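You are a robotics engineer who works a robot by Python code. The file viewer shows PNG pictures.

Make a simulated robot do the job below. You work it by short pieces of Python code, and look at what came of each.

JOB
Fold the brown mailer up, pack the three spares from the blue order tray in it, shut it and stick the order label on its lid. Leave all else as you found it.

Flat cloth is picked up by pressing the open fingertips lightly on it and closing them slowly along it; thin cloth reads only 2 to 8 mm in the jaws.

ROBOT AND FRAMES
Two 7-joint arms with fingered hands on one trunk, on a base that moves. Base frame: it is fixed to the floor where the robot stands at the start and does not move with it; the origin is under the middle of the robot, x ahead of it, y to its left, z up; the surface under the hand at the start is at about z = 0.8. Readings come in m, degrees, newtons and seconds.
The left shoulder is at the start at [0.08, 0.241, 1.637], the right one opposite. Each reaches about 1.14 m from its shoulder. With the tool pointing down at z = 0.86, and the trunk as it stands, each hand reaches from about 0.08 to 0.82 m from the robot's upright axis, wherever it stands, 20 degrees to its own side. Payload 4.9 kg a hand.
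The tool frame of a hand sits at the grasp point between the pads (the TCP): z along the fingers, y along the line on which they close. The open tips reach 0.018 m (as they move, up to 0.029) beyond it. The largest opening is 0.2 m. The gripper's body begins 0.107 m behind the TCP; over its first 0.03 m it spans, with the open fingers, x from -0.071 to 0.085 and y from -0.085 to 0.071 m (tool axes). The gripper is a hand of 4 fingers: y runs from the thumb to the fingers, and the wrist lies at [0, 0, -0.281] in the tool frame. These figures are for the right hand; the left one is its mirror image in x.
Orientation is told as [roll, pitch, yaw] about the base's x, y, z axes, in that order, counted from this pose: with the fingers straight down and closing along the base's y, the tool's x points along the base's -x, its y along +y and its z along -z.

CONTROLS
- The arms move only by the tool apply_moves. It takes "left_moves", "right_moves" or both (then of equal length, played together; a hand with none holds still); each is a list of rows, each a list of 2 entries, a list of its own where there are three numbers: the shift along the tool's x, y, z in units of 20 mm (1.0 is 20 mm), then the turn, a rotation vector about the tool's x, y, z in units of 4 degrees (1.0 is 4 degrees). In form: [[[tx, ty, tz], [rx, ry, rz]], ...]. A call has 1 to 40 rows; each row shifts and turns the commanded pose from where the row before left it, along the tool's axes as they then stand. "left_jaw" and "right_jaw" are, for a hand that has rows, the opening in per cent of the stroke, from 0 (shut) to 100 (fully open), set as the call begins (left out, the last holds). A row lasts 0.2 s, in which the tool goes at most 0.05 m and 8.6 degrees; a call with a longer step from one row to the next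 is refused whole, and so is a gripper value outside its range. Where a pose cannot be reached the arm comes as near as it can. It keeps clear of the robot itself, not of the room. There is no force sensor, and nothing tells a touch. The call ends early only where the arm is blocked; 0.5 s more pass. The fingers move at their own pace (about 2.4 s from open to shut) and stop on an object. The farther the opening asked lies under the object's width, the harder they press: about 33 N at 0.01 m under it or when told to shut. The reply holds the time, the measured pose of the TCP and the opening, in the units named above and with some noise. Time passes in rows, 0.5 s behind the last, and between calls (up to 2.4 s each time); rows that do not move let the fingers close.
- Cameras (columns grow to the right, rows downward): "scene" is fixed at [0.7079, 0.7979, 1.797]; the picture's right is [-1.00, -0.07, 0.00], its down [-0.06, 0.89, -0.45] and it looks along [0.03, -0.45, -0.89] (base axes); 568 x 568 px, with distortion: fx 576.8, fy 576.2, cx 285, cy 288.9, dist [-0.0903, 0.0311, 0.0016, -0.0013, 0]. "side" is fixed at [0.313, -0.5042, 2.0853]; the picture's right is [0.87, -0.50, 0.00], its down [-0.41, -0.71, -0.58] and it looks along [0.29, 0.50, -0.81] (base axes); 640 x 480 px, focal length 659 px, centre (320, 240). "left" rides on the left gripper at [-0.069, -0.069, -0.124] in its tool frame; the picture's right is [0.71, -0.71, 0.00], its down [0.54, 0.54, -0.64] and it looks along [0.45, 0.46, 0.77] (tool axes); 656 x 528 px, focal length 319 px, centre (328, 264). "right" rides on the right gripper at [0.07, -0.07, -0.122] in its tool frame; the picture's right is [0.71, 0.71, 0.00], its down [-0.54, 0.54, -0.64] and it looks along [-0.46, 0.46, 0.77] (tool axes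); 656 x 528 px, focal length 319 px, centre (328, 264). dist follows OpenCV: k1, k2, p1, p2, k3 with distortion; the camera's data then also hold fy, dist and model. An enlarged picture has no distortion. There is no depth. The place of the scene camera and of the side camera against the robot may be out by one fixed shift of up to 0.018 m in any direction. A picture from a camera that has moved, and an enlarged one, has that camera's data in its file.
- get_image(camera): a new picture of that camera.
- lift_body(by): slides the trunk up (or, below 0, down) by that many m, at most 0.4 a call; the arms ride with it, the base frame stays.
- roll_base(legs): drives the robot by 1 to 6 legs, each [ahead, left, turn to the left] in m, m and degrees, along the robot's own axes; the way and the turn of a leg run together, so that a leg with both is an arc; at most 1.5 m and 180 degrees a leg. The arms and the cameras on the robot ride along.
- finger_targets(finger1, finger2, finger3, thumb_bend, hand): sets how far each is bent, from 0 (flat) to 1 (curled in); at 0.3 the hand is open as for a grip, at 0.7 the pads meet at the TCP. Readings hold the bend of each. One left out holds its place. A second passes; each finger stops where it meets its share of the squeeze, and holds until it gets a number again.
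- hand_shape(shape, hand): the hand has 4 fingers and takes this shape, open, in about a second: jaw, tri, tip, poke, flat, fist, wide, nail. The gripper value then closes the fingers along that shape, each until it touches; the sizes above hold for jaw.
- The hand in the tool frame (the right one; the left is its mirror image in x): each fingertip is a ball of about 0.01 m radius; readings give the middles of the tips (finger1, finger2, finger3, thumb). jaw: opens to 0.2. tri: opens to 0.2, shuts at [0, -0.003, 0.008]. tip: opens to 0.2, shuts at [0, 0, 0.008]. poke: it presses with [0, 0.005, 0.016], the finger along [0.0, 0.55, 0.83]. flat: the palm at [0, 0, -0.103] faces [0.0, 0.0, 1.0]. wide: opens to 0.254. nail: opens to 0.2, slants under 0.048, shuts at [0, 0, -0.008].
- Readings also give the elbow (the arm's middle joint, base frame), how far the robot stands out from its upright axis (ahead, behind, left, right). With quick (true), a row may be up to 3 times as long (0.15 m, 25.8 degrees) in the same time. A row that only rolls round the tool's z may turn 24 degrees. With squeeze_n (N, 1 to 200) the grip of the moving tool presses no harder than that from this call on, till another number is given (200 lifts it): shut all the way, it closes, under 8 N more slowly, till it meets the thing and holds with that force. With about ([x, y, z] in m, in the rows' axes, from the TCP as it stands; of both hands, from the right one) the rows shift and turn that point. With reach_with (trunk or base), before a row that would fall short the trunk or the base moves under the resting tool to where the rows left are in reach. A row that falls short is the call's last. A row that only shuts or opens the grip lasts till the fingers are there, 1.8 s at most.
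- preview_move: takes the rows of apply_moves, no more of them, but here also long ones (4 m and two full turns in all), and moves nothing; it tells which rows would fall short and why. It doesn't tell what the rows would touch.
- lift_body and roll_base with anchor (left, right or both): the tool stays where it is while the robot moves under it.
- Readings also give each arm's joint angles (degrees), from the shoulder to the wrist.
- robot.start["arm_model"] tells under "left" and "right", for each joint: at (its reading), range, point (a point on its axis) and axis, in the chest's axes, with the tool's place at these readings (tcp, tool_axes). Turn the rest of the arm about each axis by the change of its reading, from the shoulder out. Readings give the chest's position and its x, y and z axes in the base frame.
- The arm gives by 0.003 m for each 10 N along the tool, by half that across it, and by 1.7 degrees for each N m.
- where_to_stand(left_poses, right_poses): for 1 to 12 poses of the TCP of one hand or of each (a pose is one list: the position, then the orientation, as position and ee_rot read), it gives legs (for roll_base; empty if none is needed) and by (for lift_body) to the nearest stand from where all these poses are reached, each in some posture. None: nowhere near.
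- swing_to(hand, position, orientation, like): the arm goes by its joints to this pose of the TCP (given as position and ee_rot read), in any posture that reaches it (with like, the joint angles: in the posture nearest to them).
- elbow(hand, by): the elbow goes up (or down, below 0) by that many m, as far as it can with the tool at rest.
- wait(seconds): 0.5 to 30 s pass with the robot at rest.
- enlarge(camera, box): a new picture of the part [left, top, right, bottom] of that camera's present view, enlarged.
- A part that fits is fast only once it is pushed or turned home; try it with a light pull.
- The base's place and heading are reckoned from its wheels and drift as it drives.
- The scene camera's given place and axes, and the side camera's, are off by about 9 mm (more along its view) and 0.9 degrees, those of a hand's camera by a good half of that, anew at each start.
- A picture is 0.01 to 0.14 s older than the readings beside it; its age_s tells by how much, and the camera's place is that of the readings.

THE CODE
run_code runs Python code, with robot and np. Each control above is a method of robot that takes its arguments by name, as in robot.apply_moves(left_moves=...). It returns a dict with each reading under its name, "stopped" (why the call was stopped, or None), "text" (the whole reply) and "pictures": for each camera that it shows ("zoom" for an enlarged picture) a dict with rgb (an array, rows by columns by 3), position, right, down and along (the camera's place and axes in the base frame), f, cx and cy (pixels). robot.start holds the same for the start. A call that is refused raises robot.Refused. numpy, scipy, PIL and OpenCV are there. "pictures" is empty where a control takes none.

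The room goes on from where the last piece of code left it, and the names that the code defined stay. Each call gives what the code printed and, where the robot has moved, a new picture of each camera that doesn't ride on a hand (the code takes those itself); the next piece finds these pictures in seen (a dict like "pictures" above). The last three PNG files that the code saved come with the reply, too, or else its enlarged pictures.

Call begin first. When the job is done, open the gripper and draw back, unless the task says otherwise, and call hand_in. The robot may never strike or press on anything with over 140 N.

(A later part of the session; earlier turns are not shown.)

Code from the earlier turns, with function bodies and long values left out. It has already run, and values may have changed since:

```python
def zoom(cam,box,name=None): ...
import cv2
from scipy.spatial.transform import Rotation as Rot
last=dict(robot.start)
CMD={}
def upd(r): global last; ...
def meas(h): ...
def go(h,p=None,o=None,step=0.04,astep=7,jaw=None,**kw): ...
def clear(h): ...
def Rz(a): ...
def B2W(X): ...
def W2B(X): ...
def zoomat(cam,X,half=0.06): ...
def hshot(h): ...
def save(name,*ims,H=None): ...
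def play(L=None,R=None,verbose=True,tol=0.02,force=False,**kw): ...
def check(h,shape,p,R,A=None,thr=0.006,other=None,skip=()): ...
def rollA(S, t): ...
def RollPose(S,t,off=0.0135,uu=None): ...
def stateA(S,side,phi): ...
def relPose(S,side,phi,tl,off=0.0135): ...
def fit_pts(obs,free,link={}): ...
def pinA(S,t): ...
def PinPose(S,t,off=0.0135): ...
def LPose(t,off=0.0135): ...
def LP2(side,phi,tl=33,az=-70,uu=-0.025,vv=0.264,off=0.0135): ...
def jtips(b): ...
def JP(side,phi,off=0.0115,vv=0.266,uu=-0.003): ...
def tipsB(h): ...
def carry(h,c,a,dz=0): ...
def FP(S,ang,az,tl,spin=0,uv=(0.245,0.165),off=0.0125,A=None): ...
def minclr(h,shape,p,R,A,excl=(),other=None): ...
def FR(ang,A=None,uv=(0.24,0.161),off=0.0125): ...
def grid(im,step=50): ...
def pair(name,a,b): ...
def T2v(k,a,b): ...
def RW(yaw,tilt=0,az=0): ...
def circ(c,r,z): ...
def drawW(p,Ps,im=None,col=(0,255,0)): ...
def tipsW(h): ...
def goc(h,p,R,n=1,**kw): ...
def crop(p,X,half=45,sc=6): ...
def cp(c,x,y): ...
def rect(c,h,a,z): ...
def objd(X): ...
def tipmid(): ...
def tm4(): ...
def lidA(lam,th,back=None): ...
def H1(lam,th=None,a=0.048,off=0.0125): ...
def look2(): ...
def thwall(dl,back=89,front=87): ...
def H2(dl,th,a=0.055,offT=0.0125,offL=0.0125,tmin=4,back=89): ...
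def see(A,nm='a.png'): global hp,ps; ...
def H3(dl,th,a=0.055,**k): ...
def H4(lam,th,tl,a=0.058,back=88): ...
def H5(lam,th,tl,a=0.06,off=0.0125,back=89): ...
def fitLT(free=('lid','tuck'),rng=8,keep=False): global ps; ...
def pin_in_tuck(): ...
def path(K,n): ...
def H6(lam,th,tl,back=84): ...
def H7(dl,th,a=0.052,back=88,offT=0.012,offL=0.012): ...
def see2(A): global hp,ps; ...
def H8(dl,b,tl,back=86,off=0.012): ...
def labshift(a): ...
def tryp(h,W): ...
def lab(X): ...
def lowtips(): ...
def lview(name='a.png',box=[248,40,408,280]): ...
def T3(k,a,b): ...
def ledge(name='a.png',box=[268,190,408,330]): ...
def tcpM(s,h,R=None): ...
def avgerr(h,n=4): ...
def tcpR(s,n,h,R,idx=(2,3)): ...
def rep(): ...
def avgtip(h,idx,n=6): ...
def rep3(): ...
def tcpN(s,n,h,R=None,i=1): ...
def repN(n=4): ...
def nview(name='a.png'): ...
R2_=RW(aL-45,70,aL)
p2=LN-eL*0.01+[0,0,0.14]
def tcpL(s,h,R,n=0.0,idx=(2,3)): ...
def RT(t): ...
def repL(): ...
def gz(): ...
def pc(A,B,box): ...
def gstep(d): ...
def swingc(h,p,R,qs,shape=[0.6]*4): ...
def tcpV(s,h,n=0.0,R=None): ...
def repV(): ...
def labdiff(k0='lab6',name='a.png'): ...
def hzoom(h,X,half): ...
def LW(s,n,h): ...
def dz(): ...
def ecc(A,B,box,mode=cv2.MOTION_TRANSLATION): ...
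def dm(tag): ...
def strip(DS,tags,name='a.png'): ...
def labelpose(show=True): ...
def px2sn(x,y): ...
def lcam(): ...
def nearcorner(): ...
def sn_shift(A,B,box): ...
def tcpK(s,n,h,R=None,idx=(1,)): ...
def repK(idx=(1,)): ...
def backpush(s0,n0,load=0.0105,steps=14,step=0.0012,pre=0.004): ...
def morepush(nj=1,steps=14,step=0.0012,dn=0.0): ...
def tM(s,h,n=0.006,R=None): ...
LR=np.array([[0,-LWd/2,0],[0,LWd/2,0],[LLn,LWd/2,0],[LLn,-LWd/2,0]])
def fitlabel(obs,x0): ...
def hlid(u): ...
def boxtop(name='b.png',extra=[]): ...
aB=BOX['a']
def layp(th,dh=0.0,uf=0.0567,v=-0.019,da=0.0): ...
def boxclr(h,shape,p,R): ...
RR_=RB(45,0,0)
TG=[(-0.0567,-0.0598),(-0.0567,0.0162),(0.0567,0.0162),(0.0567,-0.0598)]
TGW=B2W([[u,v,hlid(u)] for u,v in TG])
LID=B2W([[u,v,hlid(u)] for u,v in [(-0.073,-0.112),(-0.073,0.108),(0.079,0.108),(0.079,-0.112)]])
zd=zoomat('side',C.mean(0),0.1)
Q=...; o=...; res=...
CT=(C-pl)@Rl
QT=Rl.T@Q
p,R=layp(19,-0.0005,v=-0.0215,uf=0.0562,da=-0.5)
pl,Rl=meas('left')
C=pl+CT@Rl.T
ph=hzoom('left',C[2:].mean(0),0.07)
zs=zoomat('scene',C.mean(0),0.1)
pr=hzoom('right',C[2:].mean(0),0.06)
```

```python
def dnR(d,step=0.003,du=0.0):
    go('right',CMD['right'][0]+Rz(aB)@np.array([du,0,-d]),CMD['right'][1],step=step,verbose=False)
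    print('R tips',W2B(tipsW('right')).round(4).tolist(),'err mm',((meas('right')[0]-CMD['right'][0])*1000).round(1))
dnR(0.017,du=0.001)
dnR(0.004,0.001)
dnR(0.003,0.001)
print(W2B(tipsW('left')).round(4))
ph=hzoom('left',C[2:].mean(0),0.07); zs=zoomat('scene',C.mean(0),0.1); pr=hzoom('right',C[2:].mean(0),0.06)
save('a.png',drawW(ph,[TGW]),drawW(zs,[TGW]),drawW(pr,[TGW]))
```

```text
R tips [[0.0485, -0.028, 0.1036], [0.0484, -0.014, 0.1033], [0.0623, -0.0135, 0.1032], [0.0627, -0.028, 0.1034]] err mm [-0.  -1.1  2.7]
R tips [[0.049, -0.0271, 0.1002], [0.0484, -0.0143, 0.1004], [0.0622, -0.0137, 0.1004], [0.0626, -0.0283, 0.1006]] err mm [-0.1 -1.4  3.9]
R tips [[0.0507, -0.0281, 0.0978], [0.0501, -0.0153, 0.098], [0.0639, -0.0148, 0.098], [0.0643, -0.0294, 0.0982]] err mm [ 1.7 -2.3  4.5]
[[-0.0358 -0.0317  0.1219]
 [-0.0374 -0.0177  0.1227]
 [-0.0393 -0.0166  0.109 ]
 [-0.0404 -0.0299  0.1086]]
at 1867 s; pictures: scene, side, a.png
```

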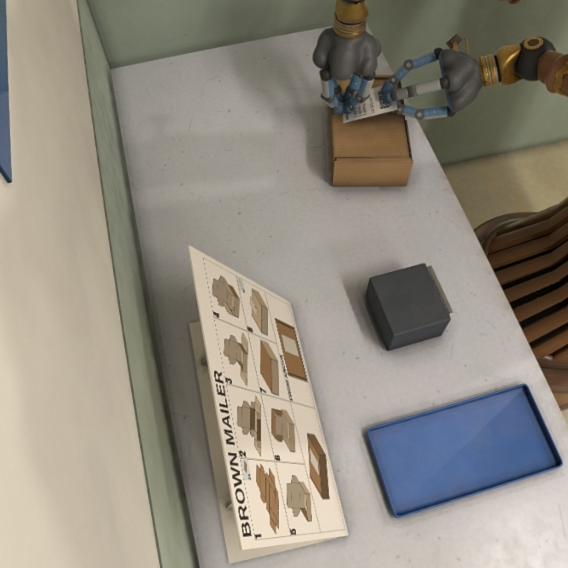

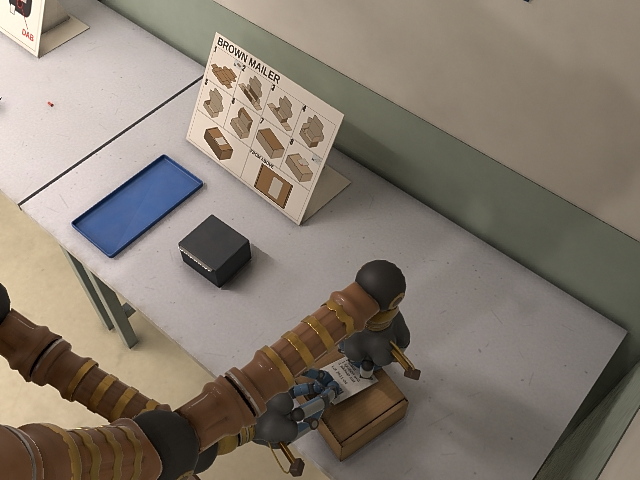

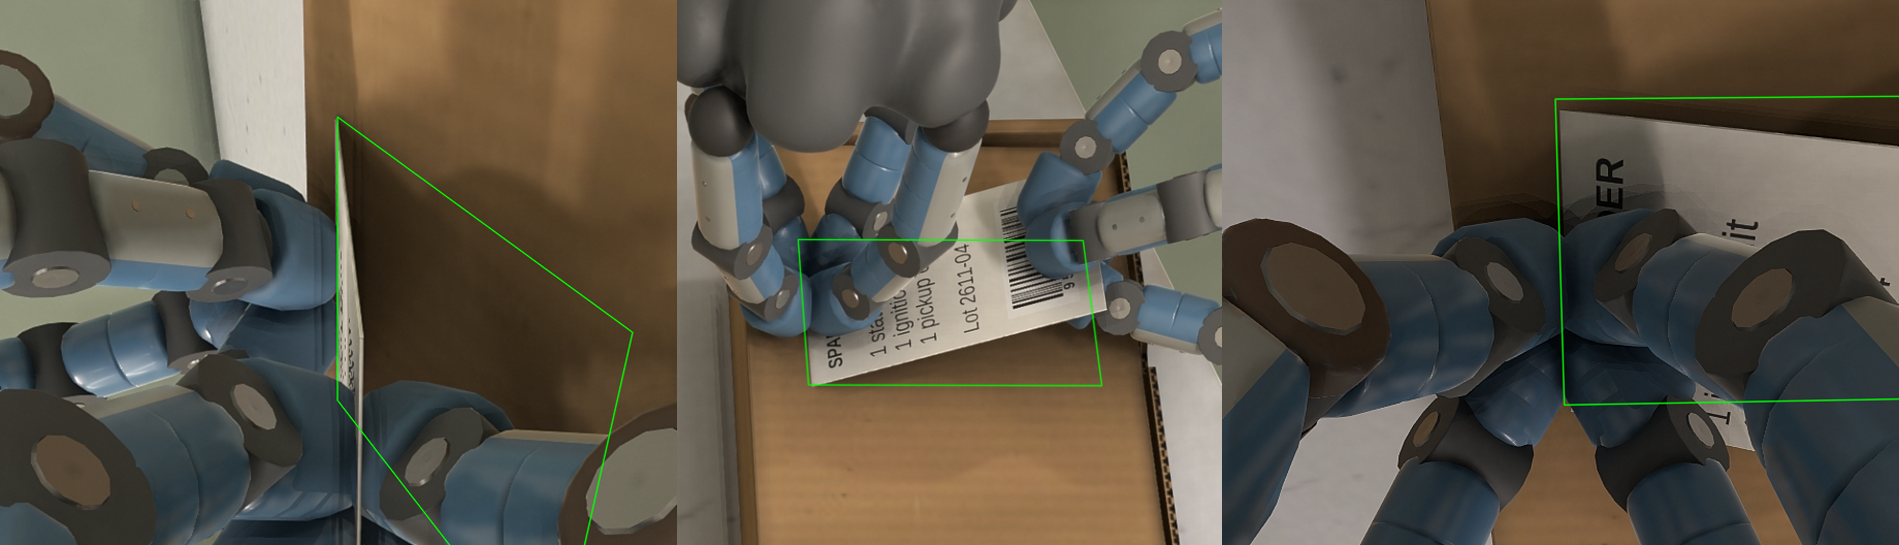

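```python
dnR(0.0015,0.0005)
print(last['right_fingertips'])
play(L=[CMD['left']]*5,left_jaw=7)
upd(robot.wait(seconds=1.0))
print(W2B(tipsW('left')).round(4),last['left_bend'])
ph=hzoom('left',C.mean(0),0.09); zs=zoomat('scene',C.mean(0),0.1); pr=hzoom('right',C.mean(0),0.09)
save('a.png',drawW(ph,[TGW]),drawW(zs,[TGW]),drawW(pr,[TGW]))
```

```text
R tips [[0.0504, -0.0265, 0.0964], [0.0498, -0.0138, 0.0966], [0.0635, -0.0133, 0.0966], [0.0639, -0.0278, 0.0968]] err mm [ 1.2 -0.8  4.6]
[[0.0086, 0.0011, 0.0093], [0.0, 0.0106, 0.0091], [-0.0101, 0.0011, 0.0091], [0.0, -0.0094, 0.0089]]
left p [ 0.5623 -0.0913  0.9175] rpy [60.7, -41.6, -65.2] err mm [ 0.2 -1.7 -1. ] deg [ 0.2 -0.1  0.1] w 0.0141
[[-0.0351 -0.0346  0.1242]
 [-0.036  -0.0163  0.1239]
 [-0.0409 -0.0133  0.1054]
 [-0.0419 -0.0343  0.1049]] [0.68, 0.7, 0.68, 0.67]
at 1871 s; pictures: scene, side, a.png
```

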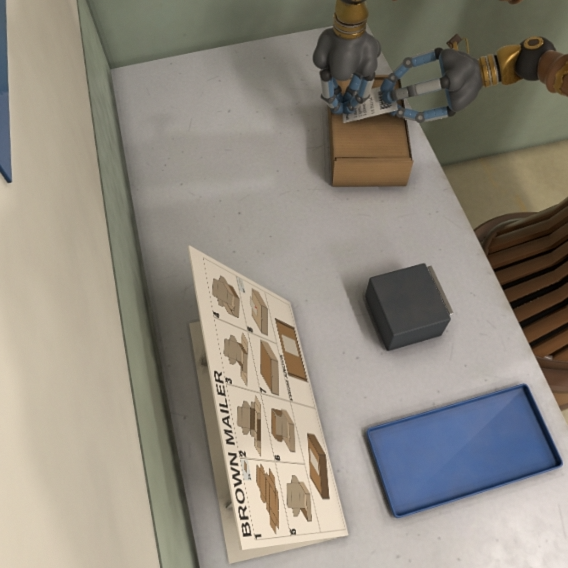

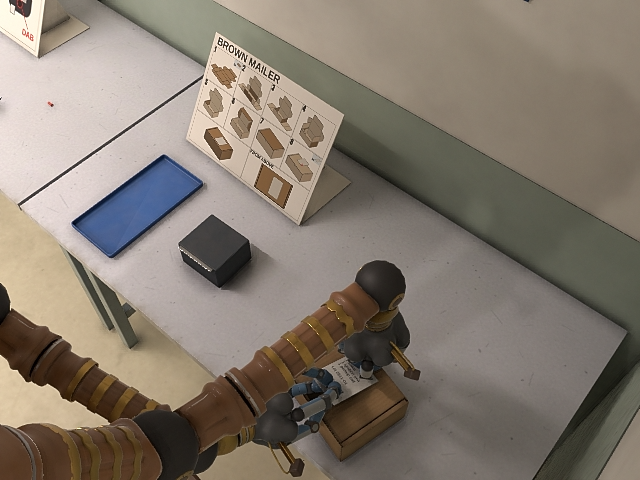

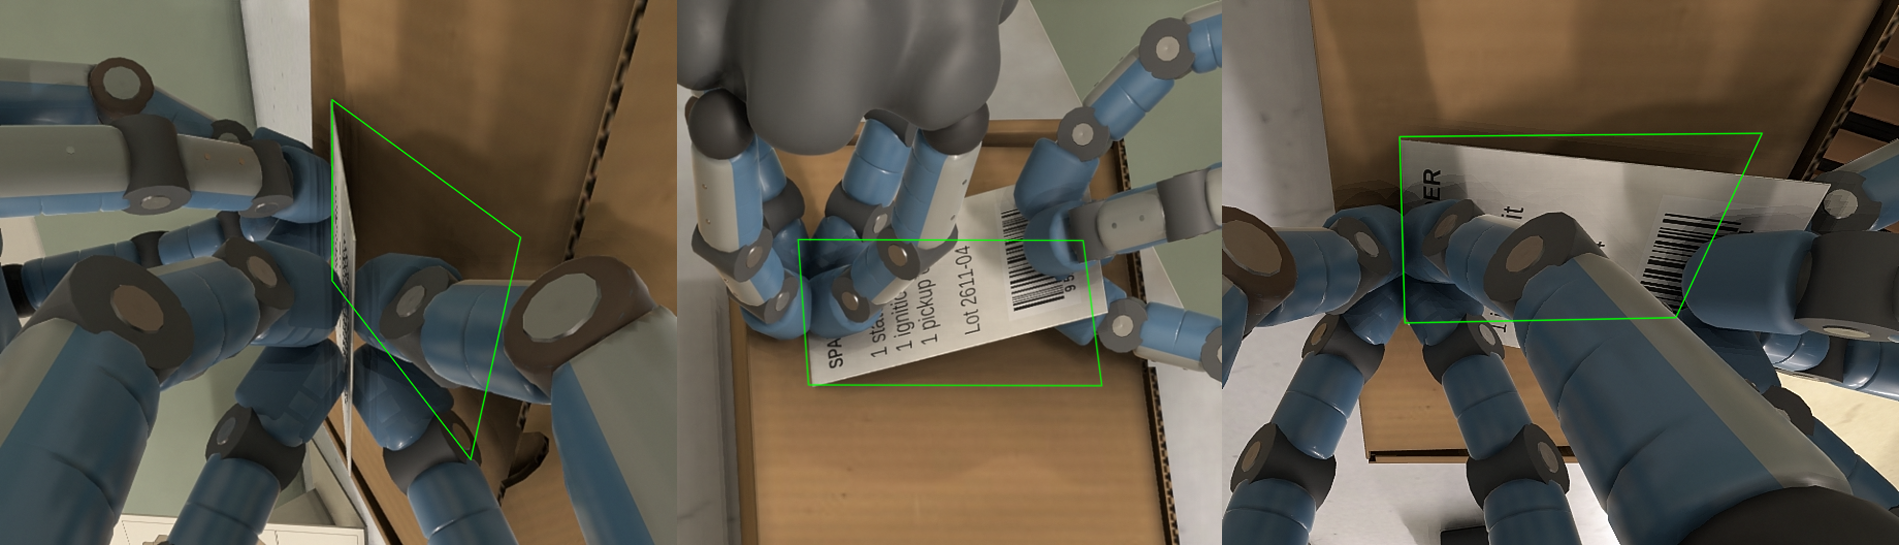

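```python
play(L=[CMD['left']]*5,left_jaw=10)
upd(robot.wait(seconds=1.0))
print(W2B(tipsW('left')).round(4),last['left_bend'])
go('left',CMD['left'][0]+Rz(aB)@np.array([-0.014,0,0.002]),CMD['left'][1],step=0.002)
print(W2B(tipsW('left')).round(4),last['left_bend'])
ph=hzoom('left',C.mean(0),0.09); zs=zoomat('scene',C.mean(0),0.1); pr=hzoom('right',C.mean(0),0.09)
save('a.png',drawW(ph,[TGW]),drawW(zs,[TGW]),drawW(pr,[TGW]))
```

```text
left p [ 0.5622 -0.0914  0.9176] rpy [60.7, -41.6, -65.3] err mm [ 0.1 -1.8 -0.9] deg [ 0.2 -0.1  0. ] w 0.0191
[[-0.033  -0.0385  0.1266]
 [-0.0327 -0.0113  0.1279]
 [-0.0428 -0.0095  0.101 ]
 [-0.0431 -0.0387  0.1016]] [0.66, 0.66, 0.66, 0.66]
left p [ 0.5484 -0.0918  0.9213] rpy [60.7, -41.6, -65.3] err mm [ 0.2 -1.   0.8] deg [ 0.2 -0.1  0. ] w 0.019
[[-0.0471 -0.0377  0.1303]
 [-0.0468 -0.0105  0.1316]
 [-0.0569 -0.0087  0.1047]
 [-0.0572 -0.0379  0.1053]] [0.66, 0.66, 0.66, 0.66]
at 1875 s; pictures: scene, side, a.png
```

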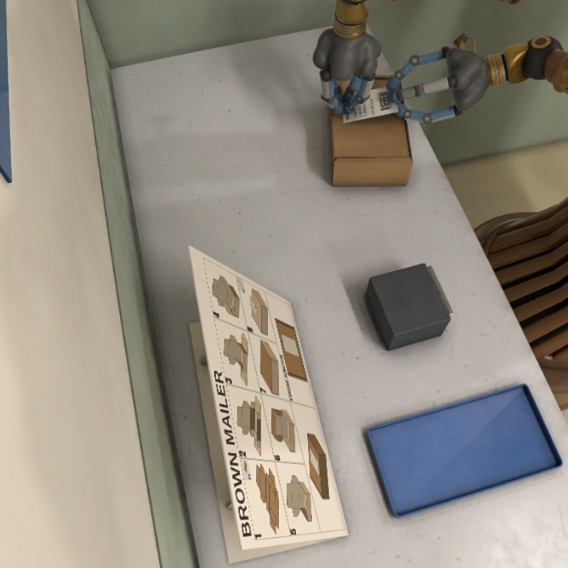

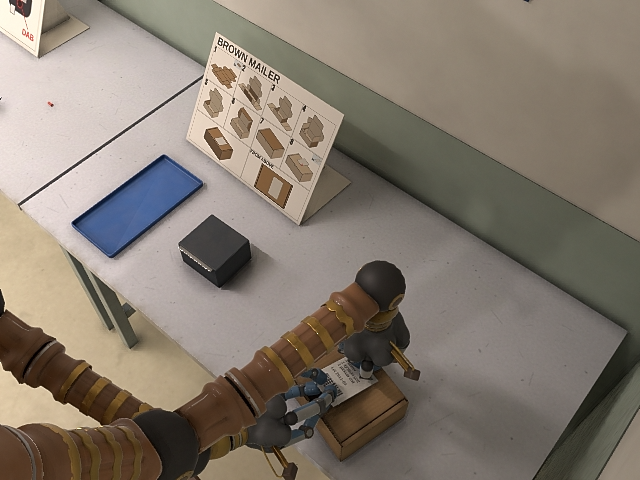

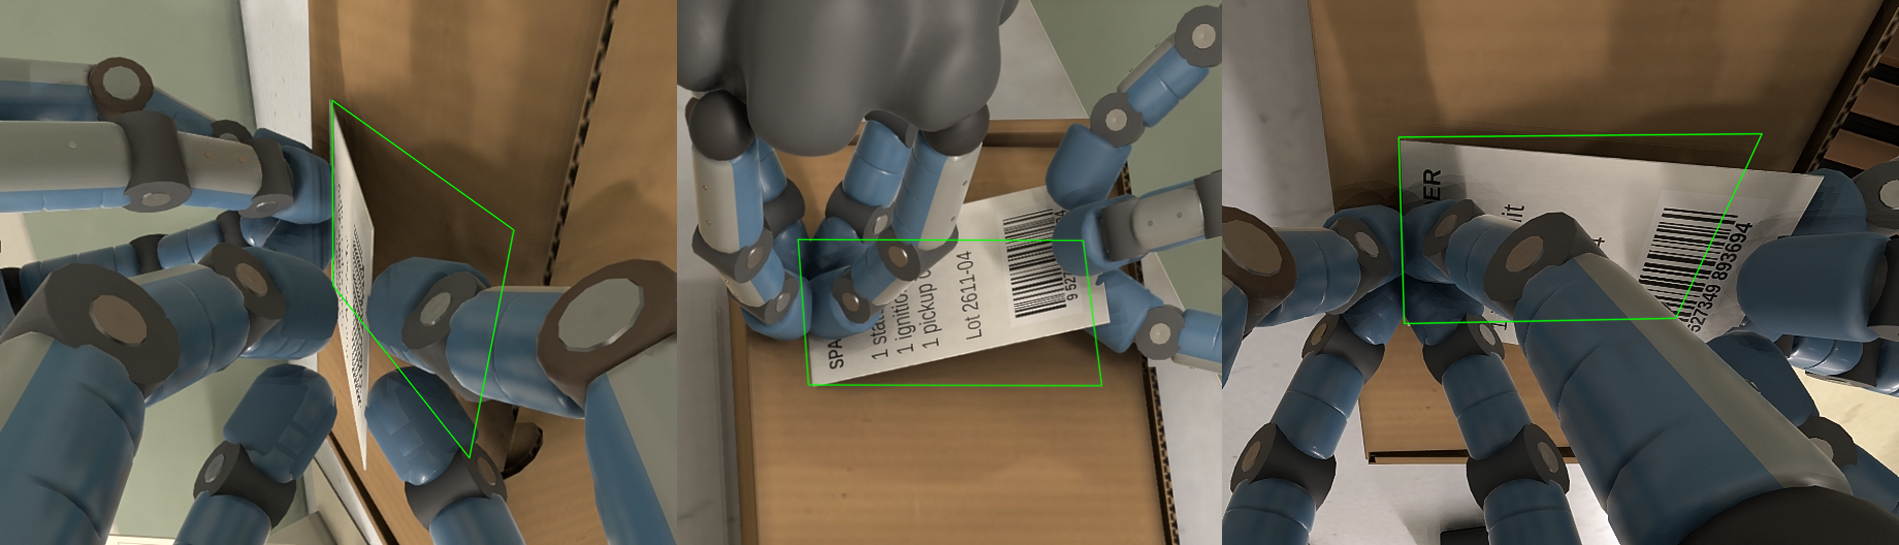

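```python
go('left',CMD['left'][0]+Rz(aB)@np.array([-0.016,0,-0.002]),CMD['left'][1],step=0.0015,verbose=False)
go('left',CMD['left'][0]+Rz(aB)@np.array([-0.02,0,0.002]),CMD['left'][1],step=0.004)
print(W2B(tipsW('left')).round(4),last['left_bend'])
print('R tips',W2B(tipsW('right')).round(4).tolist())
ph=hzoom('left',C.mean(0),0.09); zs=zoomat('scene',C.mean(0),0.1); pr=hzoom('right',C.mean(0),0.09)
save('a.png',drawW(ph,[TGW]),drawW(zs,[TGW]),drawW(pr,[TGW]))
```

```text
left p [ 0.5114 -0.0935  0.9214] rpy [60.7, -41.6, -65.3] err mm [-0.9  0.4  0.9] deg [ 0.2 -0.1  0. ] w 0.0206
[[-0.0841 -0.0362  0.1304]
 [-0.0838 -0.0091  0.1317]
 [-0.0939 -0.0073  0.1048]
 [-0.0942 -0.0365  0.1054]] [0.66, 0.66, 0.66, 0.66]
R tips [[0.0502, -0.0265, 0.096], [0.0496, -0.0137, 0.0962], [0.0634, -0.0131, 0.0962], [0.0637, -0.0277, 0.0964]]
at 1879 s; pictures: scene, side, a.png
```

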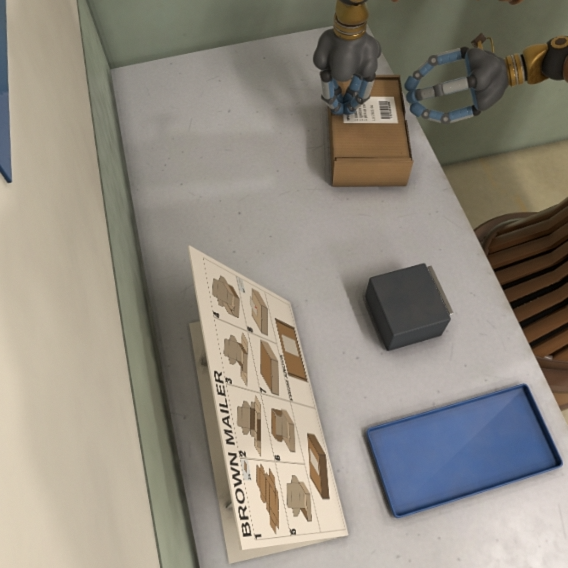

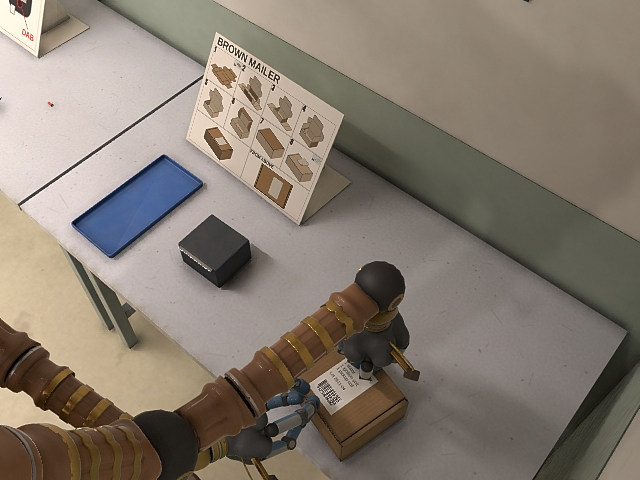

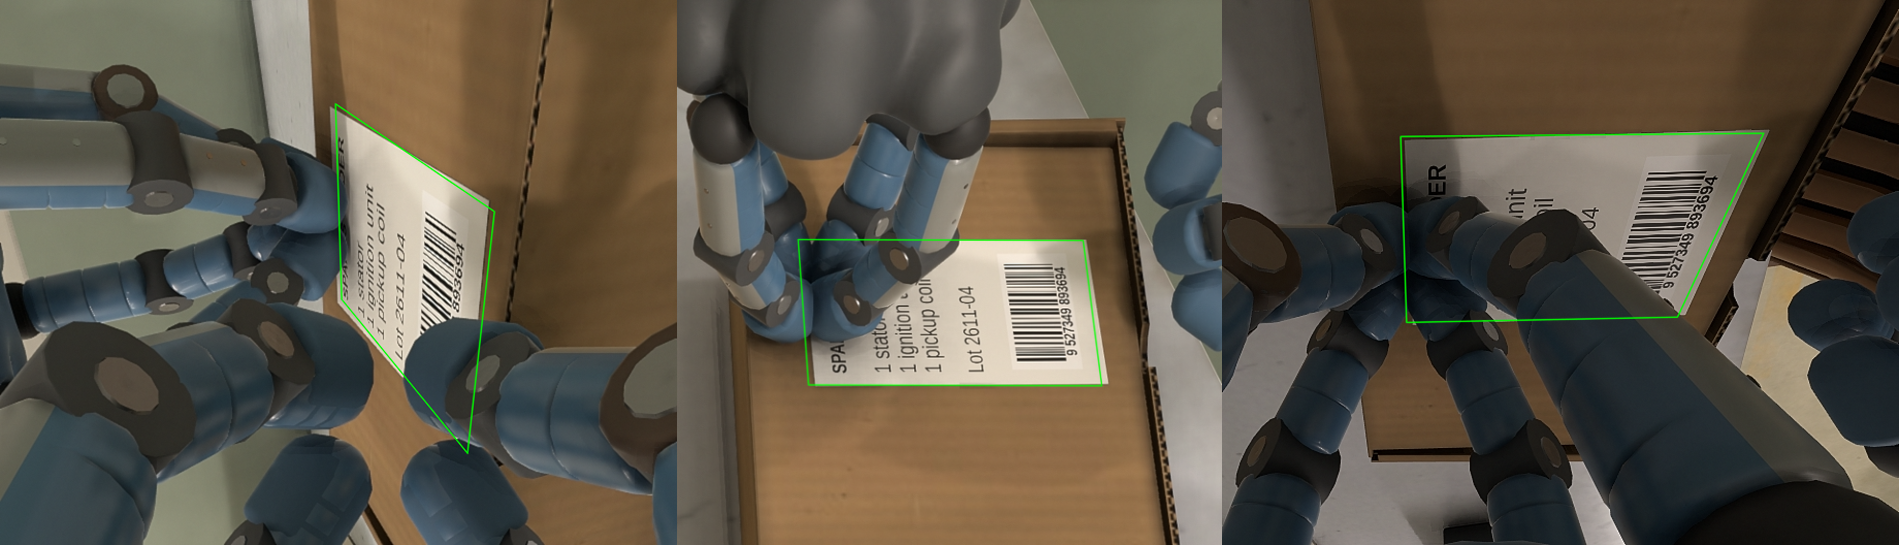

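```python
go('left',CMD['left'][0]+Rz(aB)@np.array([-0.05,0.04,0.02]),CMD['left'][1],step=0.015)
cz=W2B(CMD['right'][0]); print(cz)
dnR(0.003,0.001); upd(robot.wait(seconds=1.0))
H0=cz[2]-hlid(cz[0])   # commanded TCP height over the lid at first touch
print(H0)
def press(u,v,d=0.0035,hold=1.0,shot_=False):
    a=W2B(CMD['right'][0]); go('right',B2W([a[0],a[1],hlid(a[0])+H0+0.012]),RR_,step=0.005,verbose=False)
    go('right',B2W([u,v,hlid(u)+H0+0.012]),RR_,step=0.02,verbose=False)
    go('right',B2W([u,v,hlid(u)+H0+0.004]),RR_,step=0.004,verbose=False); e0=meas('right')[0]-CMD['right'][0]
    go('right',B2W([u,v,hlid(u)+H0-d]),RR_,step=0.0015,verbose=False); upd(robot.wait(seconds=hold))
    print((u,v),'err before',(e0*1000).round(1),'pressed',((meas('right')[0]-CMD['right'][0])*1000).round(1),'tips h',W2B(tipsW('right'))[:,2].round(4),last['right_width'])
press(0.0,-0.022)
ph=hzoom('left',B2W([-0.03,-0.022,0.08]),0.12); zs=zoomat('scene',B2W([0,0,0.07]),0.13); pr=hshot('right')
save('a.png',drawW(ph,[TGW]),drawW(zs,[TGW,LID]),drawW(pr,[TGW]))
```

```text
left p [ 0.4575 -0.0589  0.942 ] rpy [60.5, -41.5, -65.3] err mm [-1.6 -0.6  1.5] deg [ 0.2  0.1 -0.1] w 0.0206
[ 0.0561 -0.0203  0.1011]
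R tips [[0.0502, -0.0264, 0.0958], [0.0495, -0.0136, 0.096], [0.0634, -0.0131, 0.096], [0.0636, -0.0277, 0.0962]] err mm [ 1.  -0.6  7. ]
0.018705485250988335
(0.0, -0.022) err before [ 1.  -0.9  2.3] pressed [-0.4 -1.2  7.7] tips h [0.0945 0.0947 0.0947 0.0949] 0.0003
at 1887 s; pictures: scene, side, a.png
```

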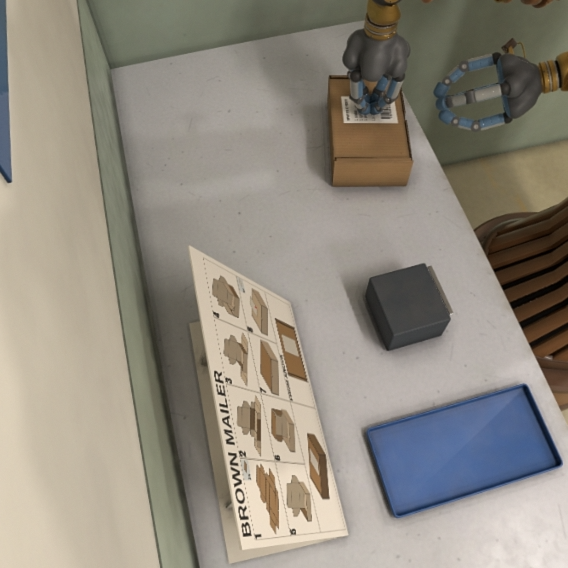

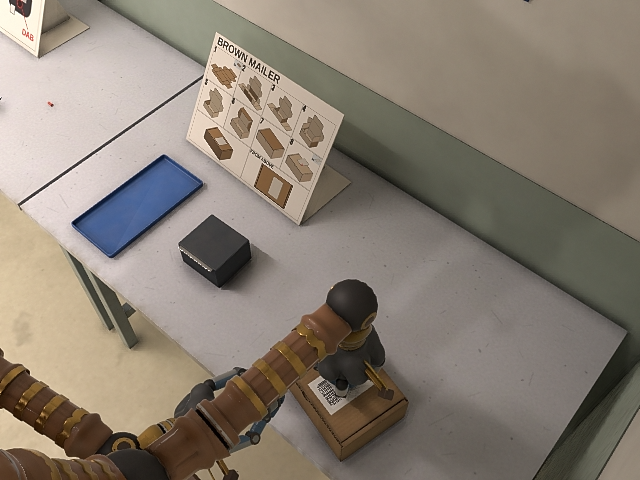

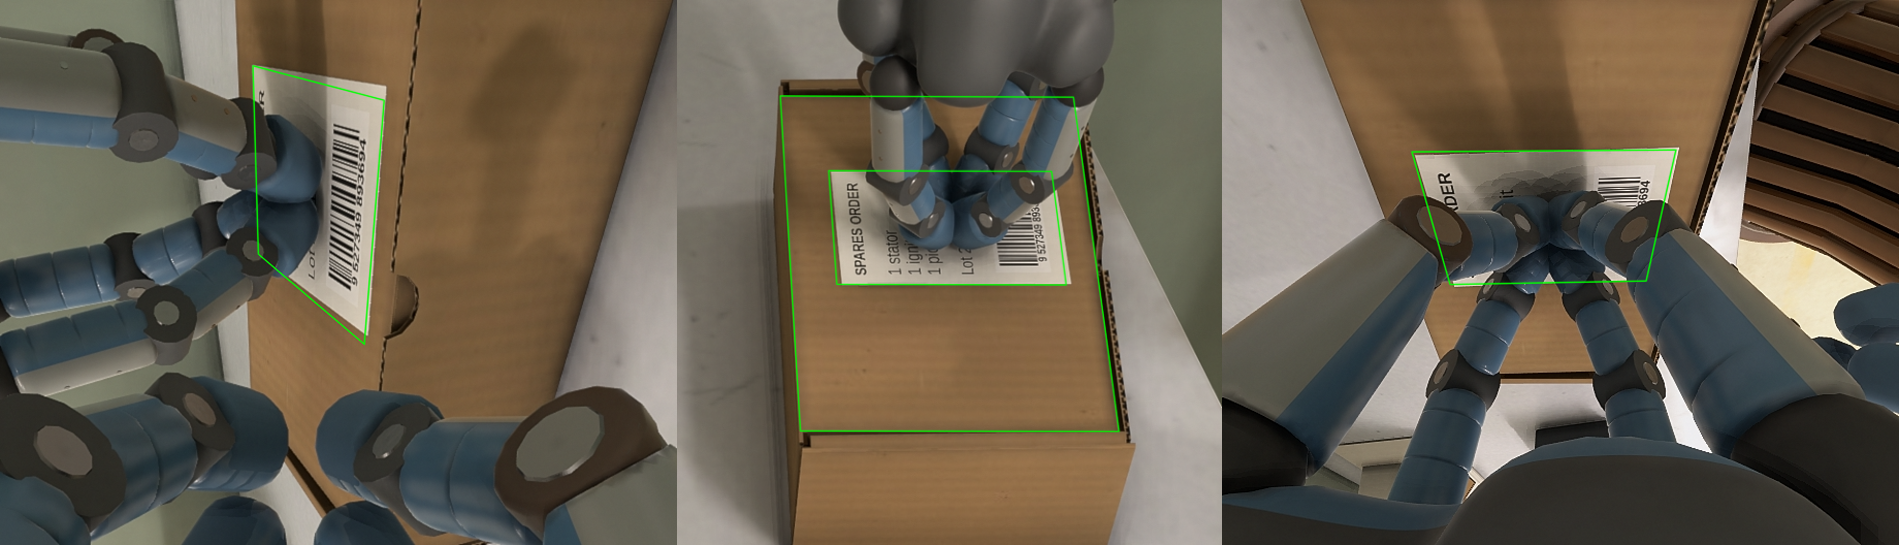

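```python
for u,v in [(-0.043,-0.022),(-0.043,-0.046),(0.0,-0.046),(0.042,-0.046),(0.042,0.003),(0.0,0.003),(-0.043,0.003)]:
    press(u,v,d=0.002,hold=0.7)
a=W2B(CMD['right'][0]); go('right',B2W([a[0],a[1],0.125]),RR_,step=0.005,verbose=False)
go('right',B2W([-0.02,0.06,0.22]),RR_); clear('right')
pr=hshot('right'); ph=hshot('left')
save('a.png',drawW(pr,[TGW]),ph['rgb'])
```

```text
(-0.043, -0.022) err before [-0.4 -1.2  2.7] pressed [ 1.8 -1.5  5.5] tips h [0.0927 0.0929 0.0929 0.0931] 0.0003
(-0.043, -0.046) err before [ 0.3 -2.   1.1] pressed [ 0.5 -2.6  4.8] tips h [0.092  0.0922 0.0922 0.0924] 0.0003
(0.0, -0.046) err before [ 1.  -2.6  2.5] pressed [ 1.  -2.1  5.7] tips h [0.094  0.0942 0.0942 0.0944] 0.0003
(0.042, -0.046) err before [-0.  -1.1  3.8] pressed [ 1.3 -1.9  5.2] tips h [0.0946 0.0949 0.0948 0.095 ] 0.0003
(0.042, 0.003) err before [ 0.4 -1.9  1.3] pressed [-0.3 -1.9  6.2] tips h [0.0956 0.0959 0.0958 0.096 ] 0.0003
(0.0, 0.003) err before [ 0.7 -2.6  2.7] pressed [ 0.5 -3.8  5.9] tips h [0.0942 0.0944 0.0944 0.0946] 0.0003
(-0.043, 0.003) err before [-0.5 -2.4  4.6] pressed [ 0.1 -3.3  5.1] tips h [0.0923 0.0925 0.0925 0.0927] 0.0003
right p [ 0.5797 -0.0074  1.0238] rpy [0.2, 0.1, 50.0] err mm [-0.3 -2.2  3.8] deg [0.1 0.2 0.1] w 0.0003
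right elbow [ 0.2082 -0.1545  1.1946] wall clr elbow 0.494 wrist 0.509 q [-37.9, 14.8, 15.7, 97.0, -4.2, -111.3, -118.8]
at 1921 s; pictures: scene, side, a.png
```

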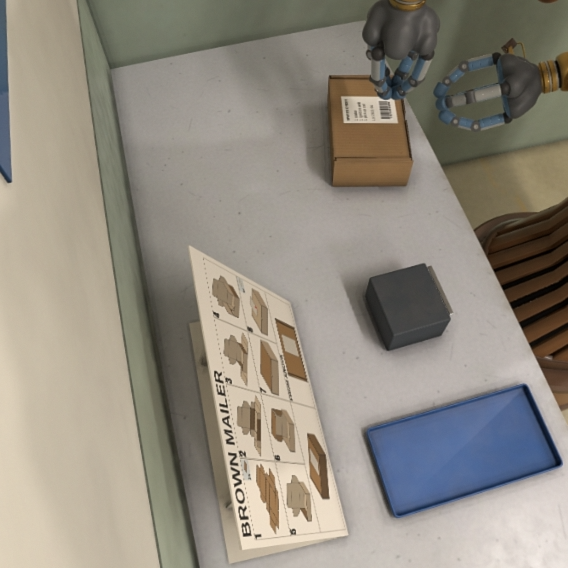

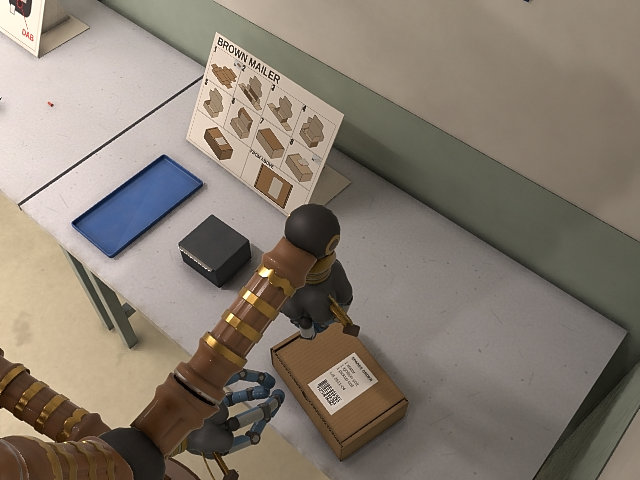

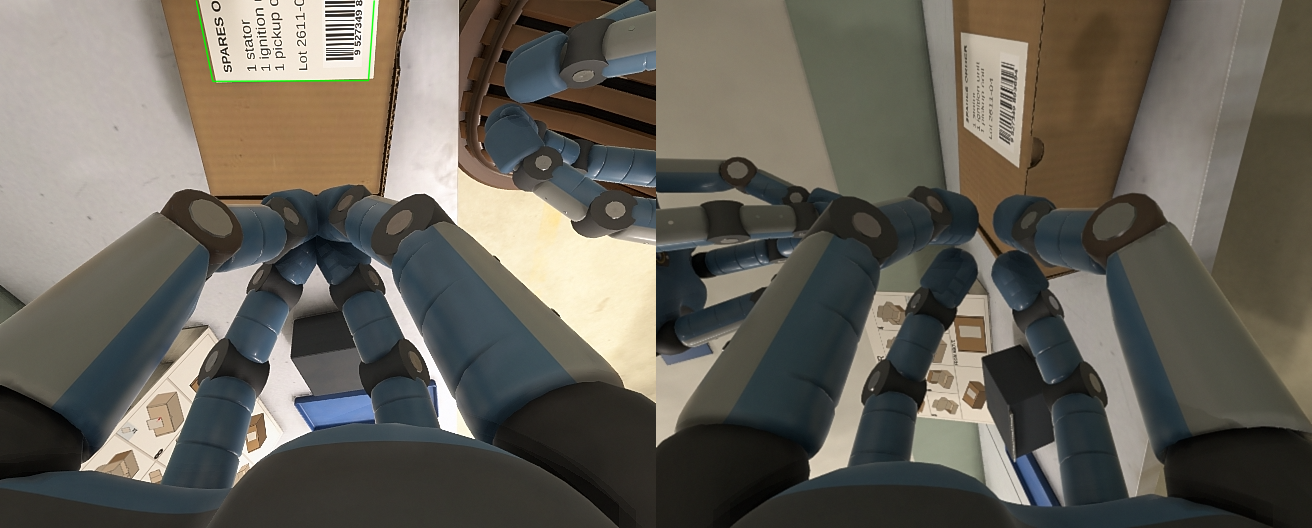

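```python
z0=zoom('scene',[318,65,422,169])['rgb']
go('right',B2W([0.0,-0.022,0.14]),RR_,verbose=False)
press(0.0,-0.022,d=0.0003,hold=0.5)
go('right',CMD['right'][0]+Rz(aB)@np.array([0,0.008,0]),RR_,step=0.001)
print(W2B(tipsW('right')).round(4))
a=W2B(CMD['right'][0]); go('right',B2W([a[0],a[1],0.125]),RR_,step=0.005,verbose=False)
go('right',B2W([-0.02,0.06,0.22]),RR_)
z1=zoom('scene',[318,65,422,169])['rgb']
d=cv2.absdiff(z0,z1)
save('a.png',z0,z1,(d.astype(int)*3).clip(0,255).astype(np.uint8))
```

```text
(0.0, -0.022) err before [ 1.6 -0.8  2.3] pressed [ 1.3 -1.3  2.3] tips h [0.0923 0.0925 0.0925 0.0927] 0.0003
right p [ 0.6064 -0.079   0.9038] rpy [0.2, 0.1, 49.9] err mm [ 0.2 -1.8  4.5] deg [0.1 0.2 0. ] w 0.0003
[[-0.0069 -0.0211  0.0945]
 [-0.0075 -0.0083  0.0947]
 [ 0.0063 -0.0079  0.0947]
 [ 0.0067 -0.0224  0.0949]]
right p [ 0.5819 -0.007   1.0249] rpy [0.1, 0.1, 50.0] err mm [ 1.9 -1.8  4.9] deg [-0.   0.1  0.1] w 0.0003
at 1931 s; pictures: scene, side, a.png
```

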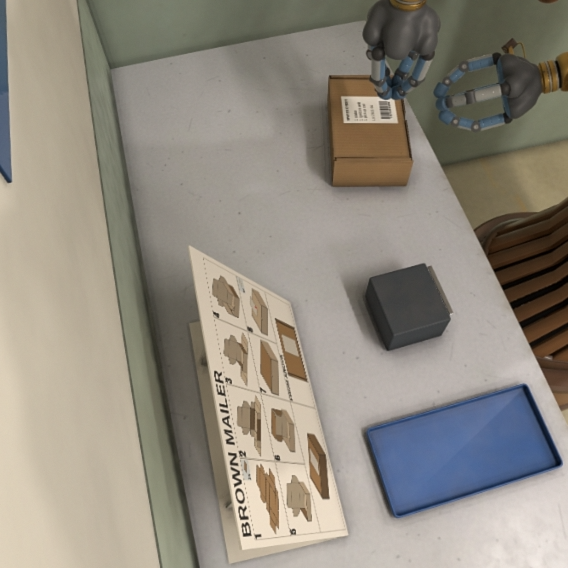

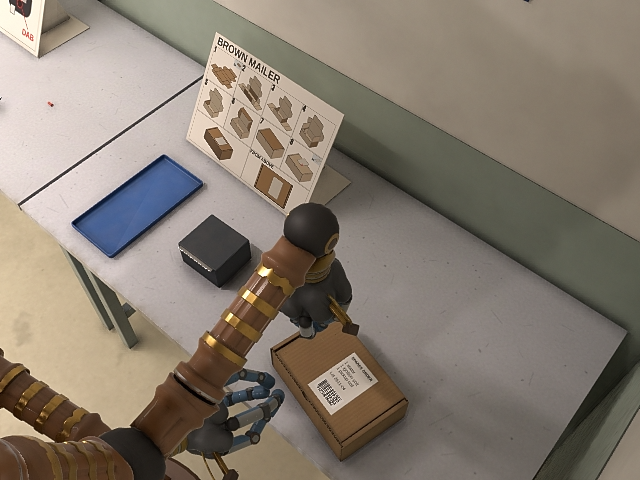

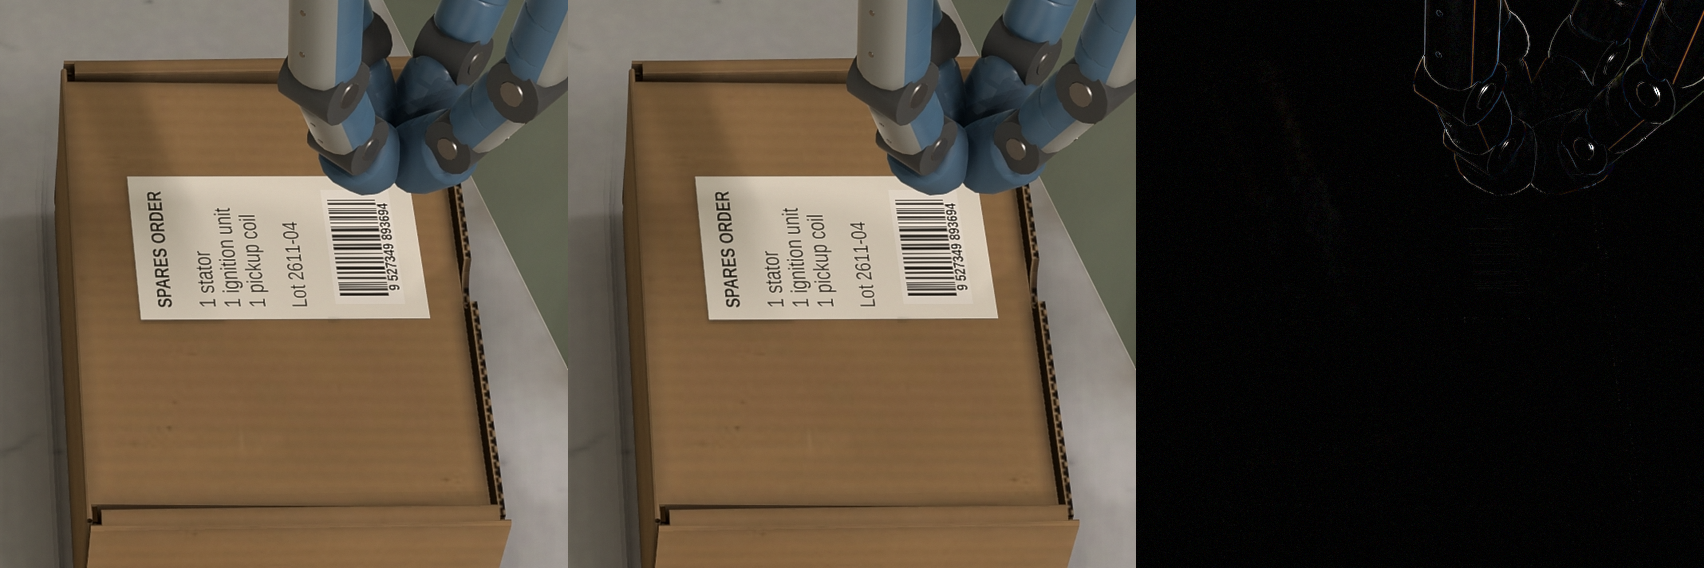

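```python
go('right',B2W([0.0,-0.026,0.14]),RR_,verbose=False)
press(0.0,-0.026,d=0.0014,hold=0.5)
go('right',CMD['right'][0]+Rz(aB)@np.array([0,0.008,0]),RR_,step=0.001)
print(W2B(tipsW('right')).round(4),last['right_fingertips'])
a=W2B(CMD['right'][0]); go('right',B2W([a[0],a[1],0.125]),RR_,step=0.005,verbose=False)
go('right',B2W([-0.02,0.06,0.22]),RR_)
z2=zoom('scene',[318,65,422,169])['rgb']
d=cv2.absdiff(z1,z2)
save('a.png',z1,z2,(d.astype(int)*3).clip(0,255).astype(np.uint8))
def shift(a,b,box):
    x0,y0,x1,y1=box; A=cv2.cvtColor(a[y0:y1,x0:x1],cv2.COLOR_RGB2GRAY).astype(np.float32); B=cv2.cvtColor(b[y0:y1,x0:x1],cv2.COLOR_RGB2GRAY).astype(np.float32)
    return np.round(cv2.phaseCorrelate(A,B,cv2.createHanningWindow(A.shape[::-1],cv2.CV_32F))[0],2)
print('label',shift(z1,z2,(120,200,330,340)),'box corners',shift(z1,z2,(60,480,140,560)),shift(z1,z2,(450,470,540,560)),shift(z1,z2,(40,40,120,110)))
```

```text
(0.0, -0.026) err before [-0.8 -1.9  3.7] pressed [-0.7 -2.5  4.5] tips h [0.0934 0.0936 0.0936 0.0938] 0.0003
right p [ 0.6059 -0.0842  0.9034] rpy [0.0, 0.1, 50.0] err mm [-0.7 -3.   5.2] deg [-0.1  0.1  0.1] w 0.0003
[[-0.0078 -0.0263  0.0941]
 [-0.0084 -0.0135  0.0943]
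 [ 0.0054 -0.013   0.0943]
 [ 0.0057 -0.0276  0.0945]] [[0.0086, 0.0011, 0.0093], [0.0, 0.0106, 0.0091], [-0.0101, 0.0011, 0.0091], [0.0, -0.0094, 0.0089]]
right p [ 0.5786 -0.0063  1.023 ] rpy [0.1, 0.1, 50.0] err mm [-1.4 -1.1  3. ] deg [-0.   0.1  0.1] w 0.0003
label [-0.02  0.01] box corners [ 0.   -0.13] [-0.    0.05] [0.   0.05]
at 1941 s; pictures: scene, side, a.png
```

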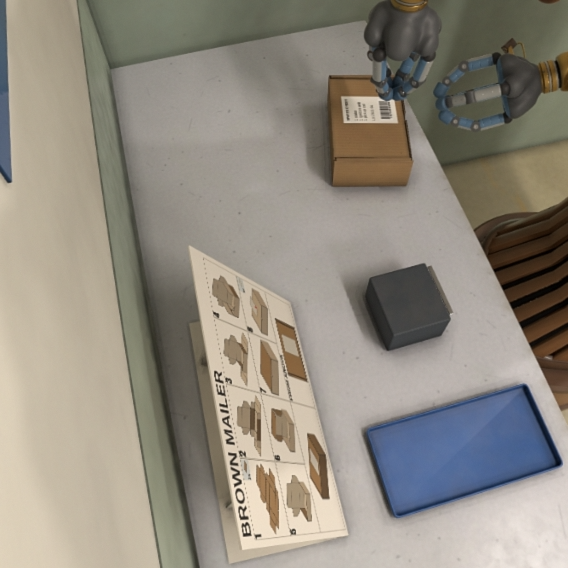

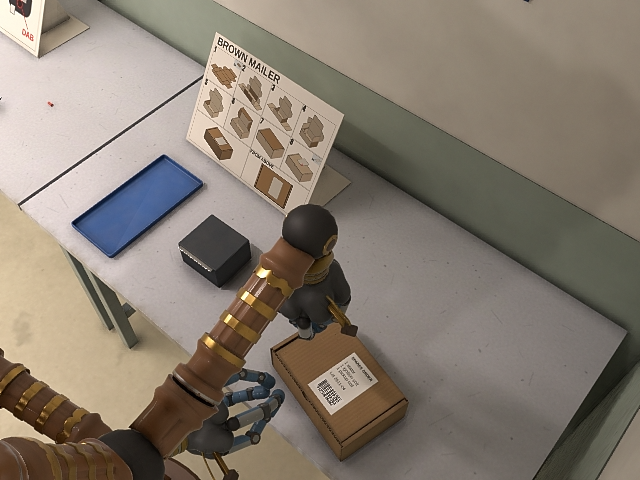

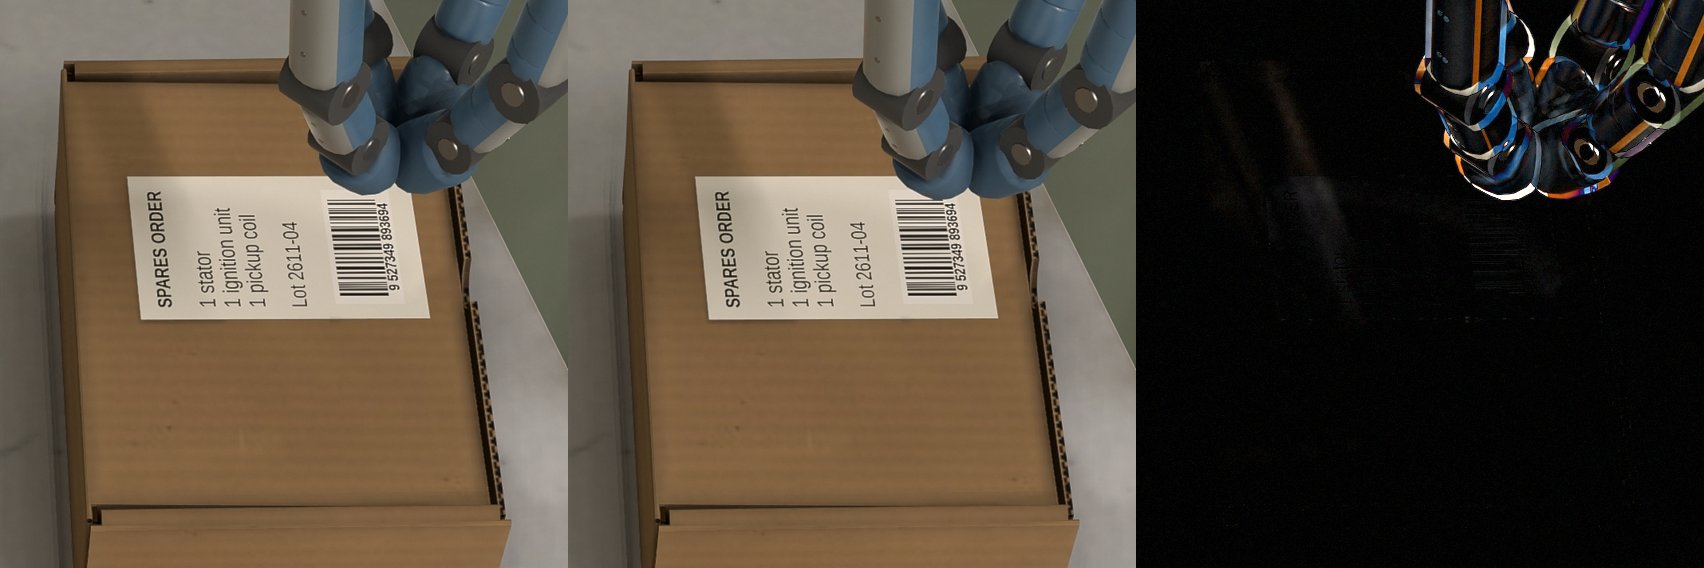

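```python
go('right',[0.64,-0.10,1.08],RR_,verbose=False); clear('right')
tryp('left',[(np.array([0.44,0.05,1.0]),CMD['left'][1]),(p2+[0,0,0.05],R2_)])
go('left',[0.44,0.05,1.0],CMD['left'][1],verbose=False)
go('left',p2+[0,0,0.05],R2_)
go('right',[0.48,-0.22,1.10],RW(-10,12,20)); clear('right')
print(check('right',[0.3]*4,*CMD['right'],thr=0.05), '|', check('left',[0.3]*4,*CMD['left'],thr=0.05))
```

```text
right elbow [ 0.2448 -0.1003  1.2246] wall clr elbow 0.533 wrist 0.398 q [-49.5, 25.4, 47.0, 98.9, -19.9, -115.4, -143.5]
11 every row is in reach
left fingertips at the last pose, as now bent (base frame): [[0.457, 0.305, 1.074], [0.448, 0.331, 1.075], [0.439, 0.328, 1.049], [0.449, 0.302, 1.049]]
0 [-27. -20. -27.  96.  99.  56. -44.] 0.0 [[-0.03, 0.27, 1.18], [0.19, -0.05, 1.06]]
5 [-28. -36. -12. 115. 103.  47. -51.] 0.0 [[-0.13, 0.34, 1.23], [0.18, 0.09, 1.12]]
10 [-26. -45.   5. 125. 113.  42. -53.] 0.0 [[-0.18, 0.37, 1.27], [0.19, 0.22, 1.16]]
left p [0.4387 0.3166 1.0646] rpy [62.4, -41.7, -50.5] err mm [-2.5  2.  -0.4] deg [-0.2  0.2 -0.4] w 0.0206
right p [ 0.4796 -0.2226  1.1029] rpy [5.9, -10.3, -10.6] err mm [-0.4 -2.6  2.9] deg [-0.1  0.1 -0.1] w 0.0003
right elbow [0.1147 0.0011 1.2431] wall clr elbow 0.672 wrist 0.340 q [-90.5, 34.4, 111.9, 133.3, -24.2, -108.2, -117.6]
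 |
at 1949 s; pictures: scene, side
```

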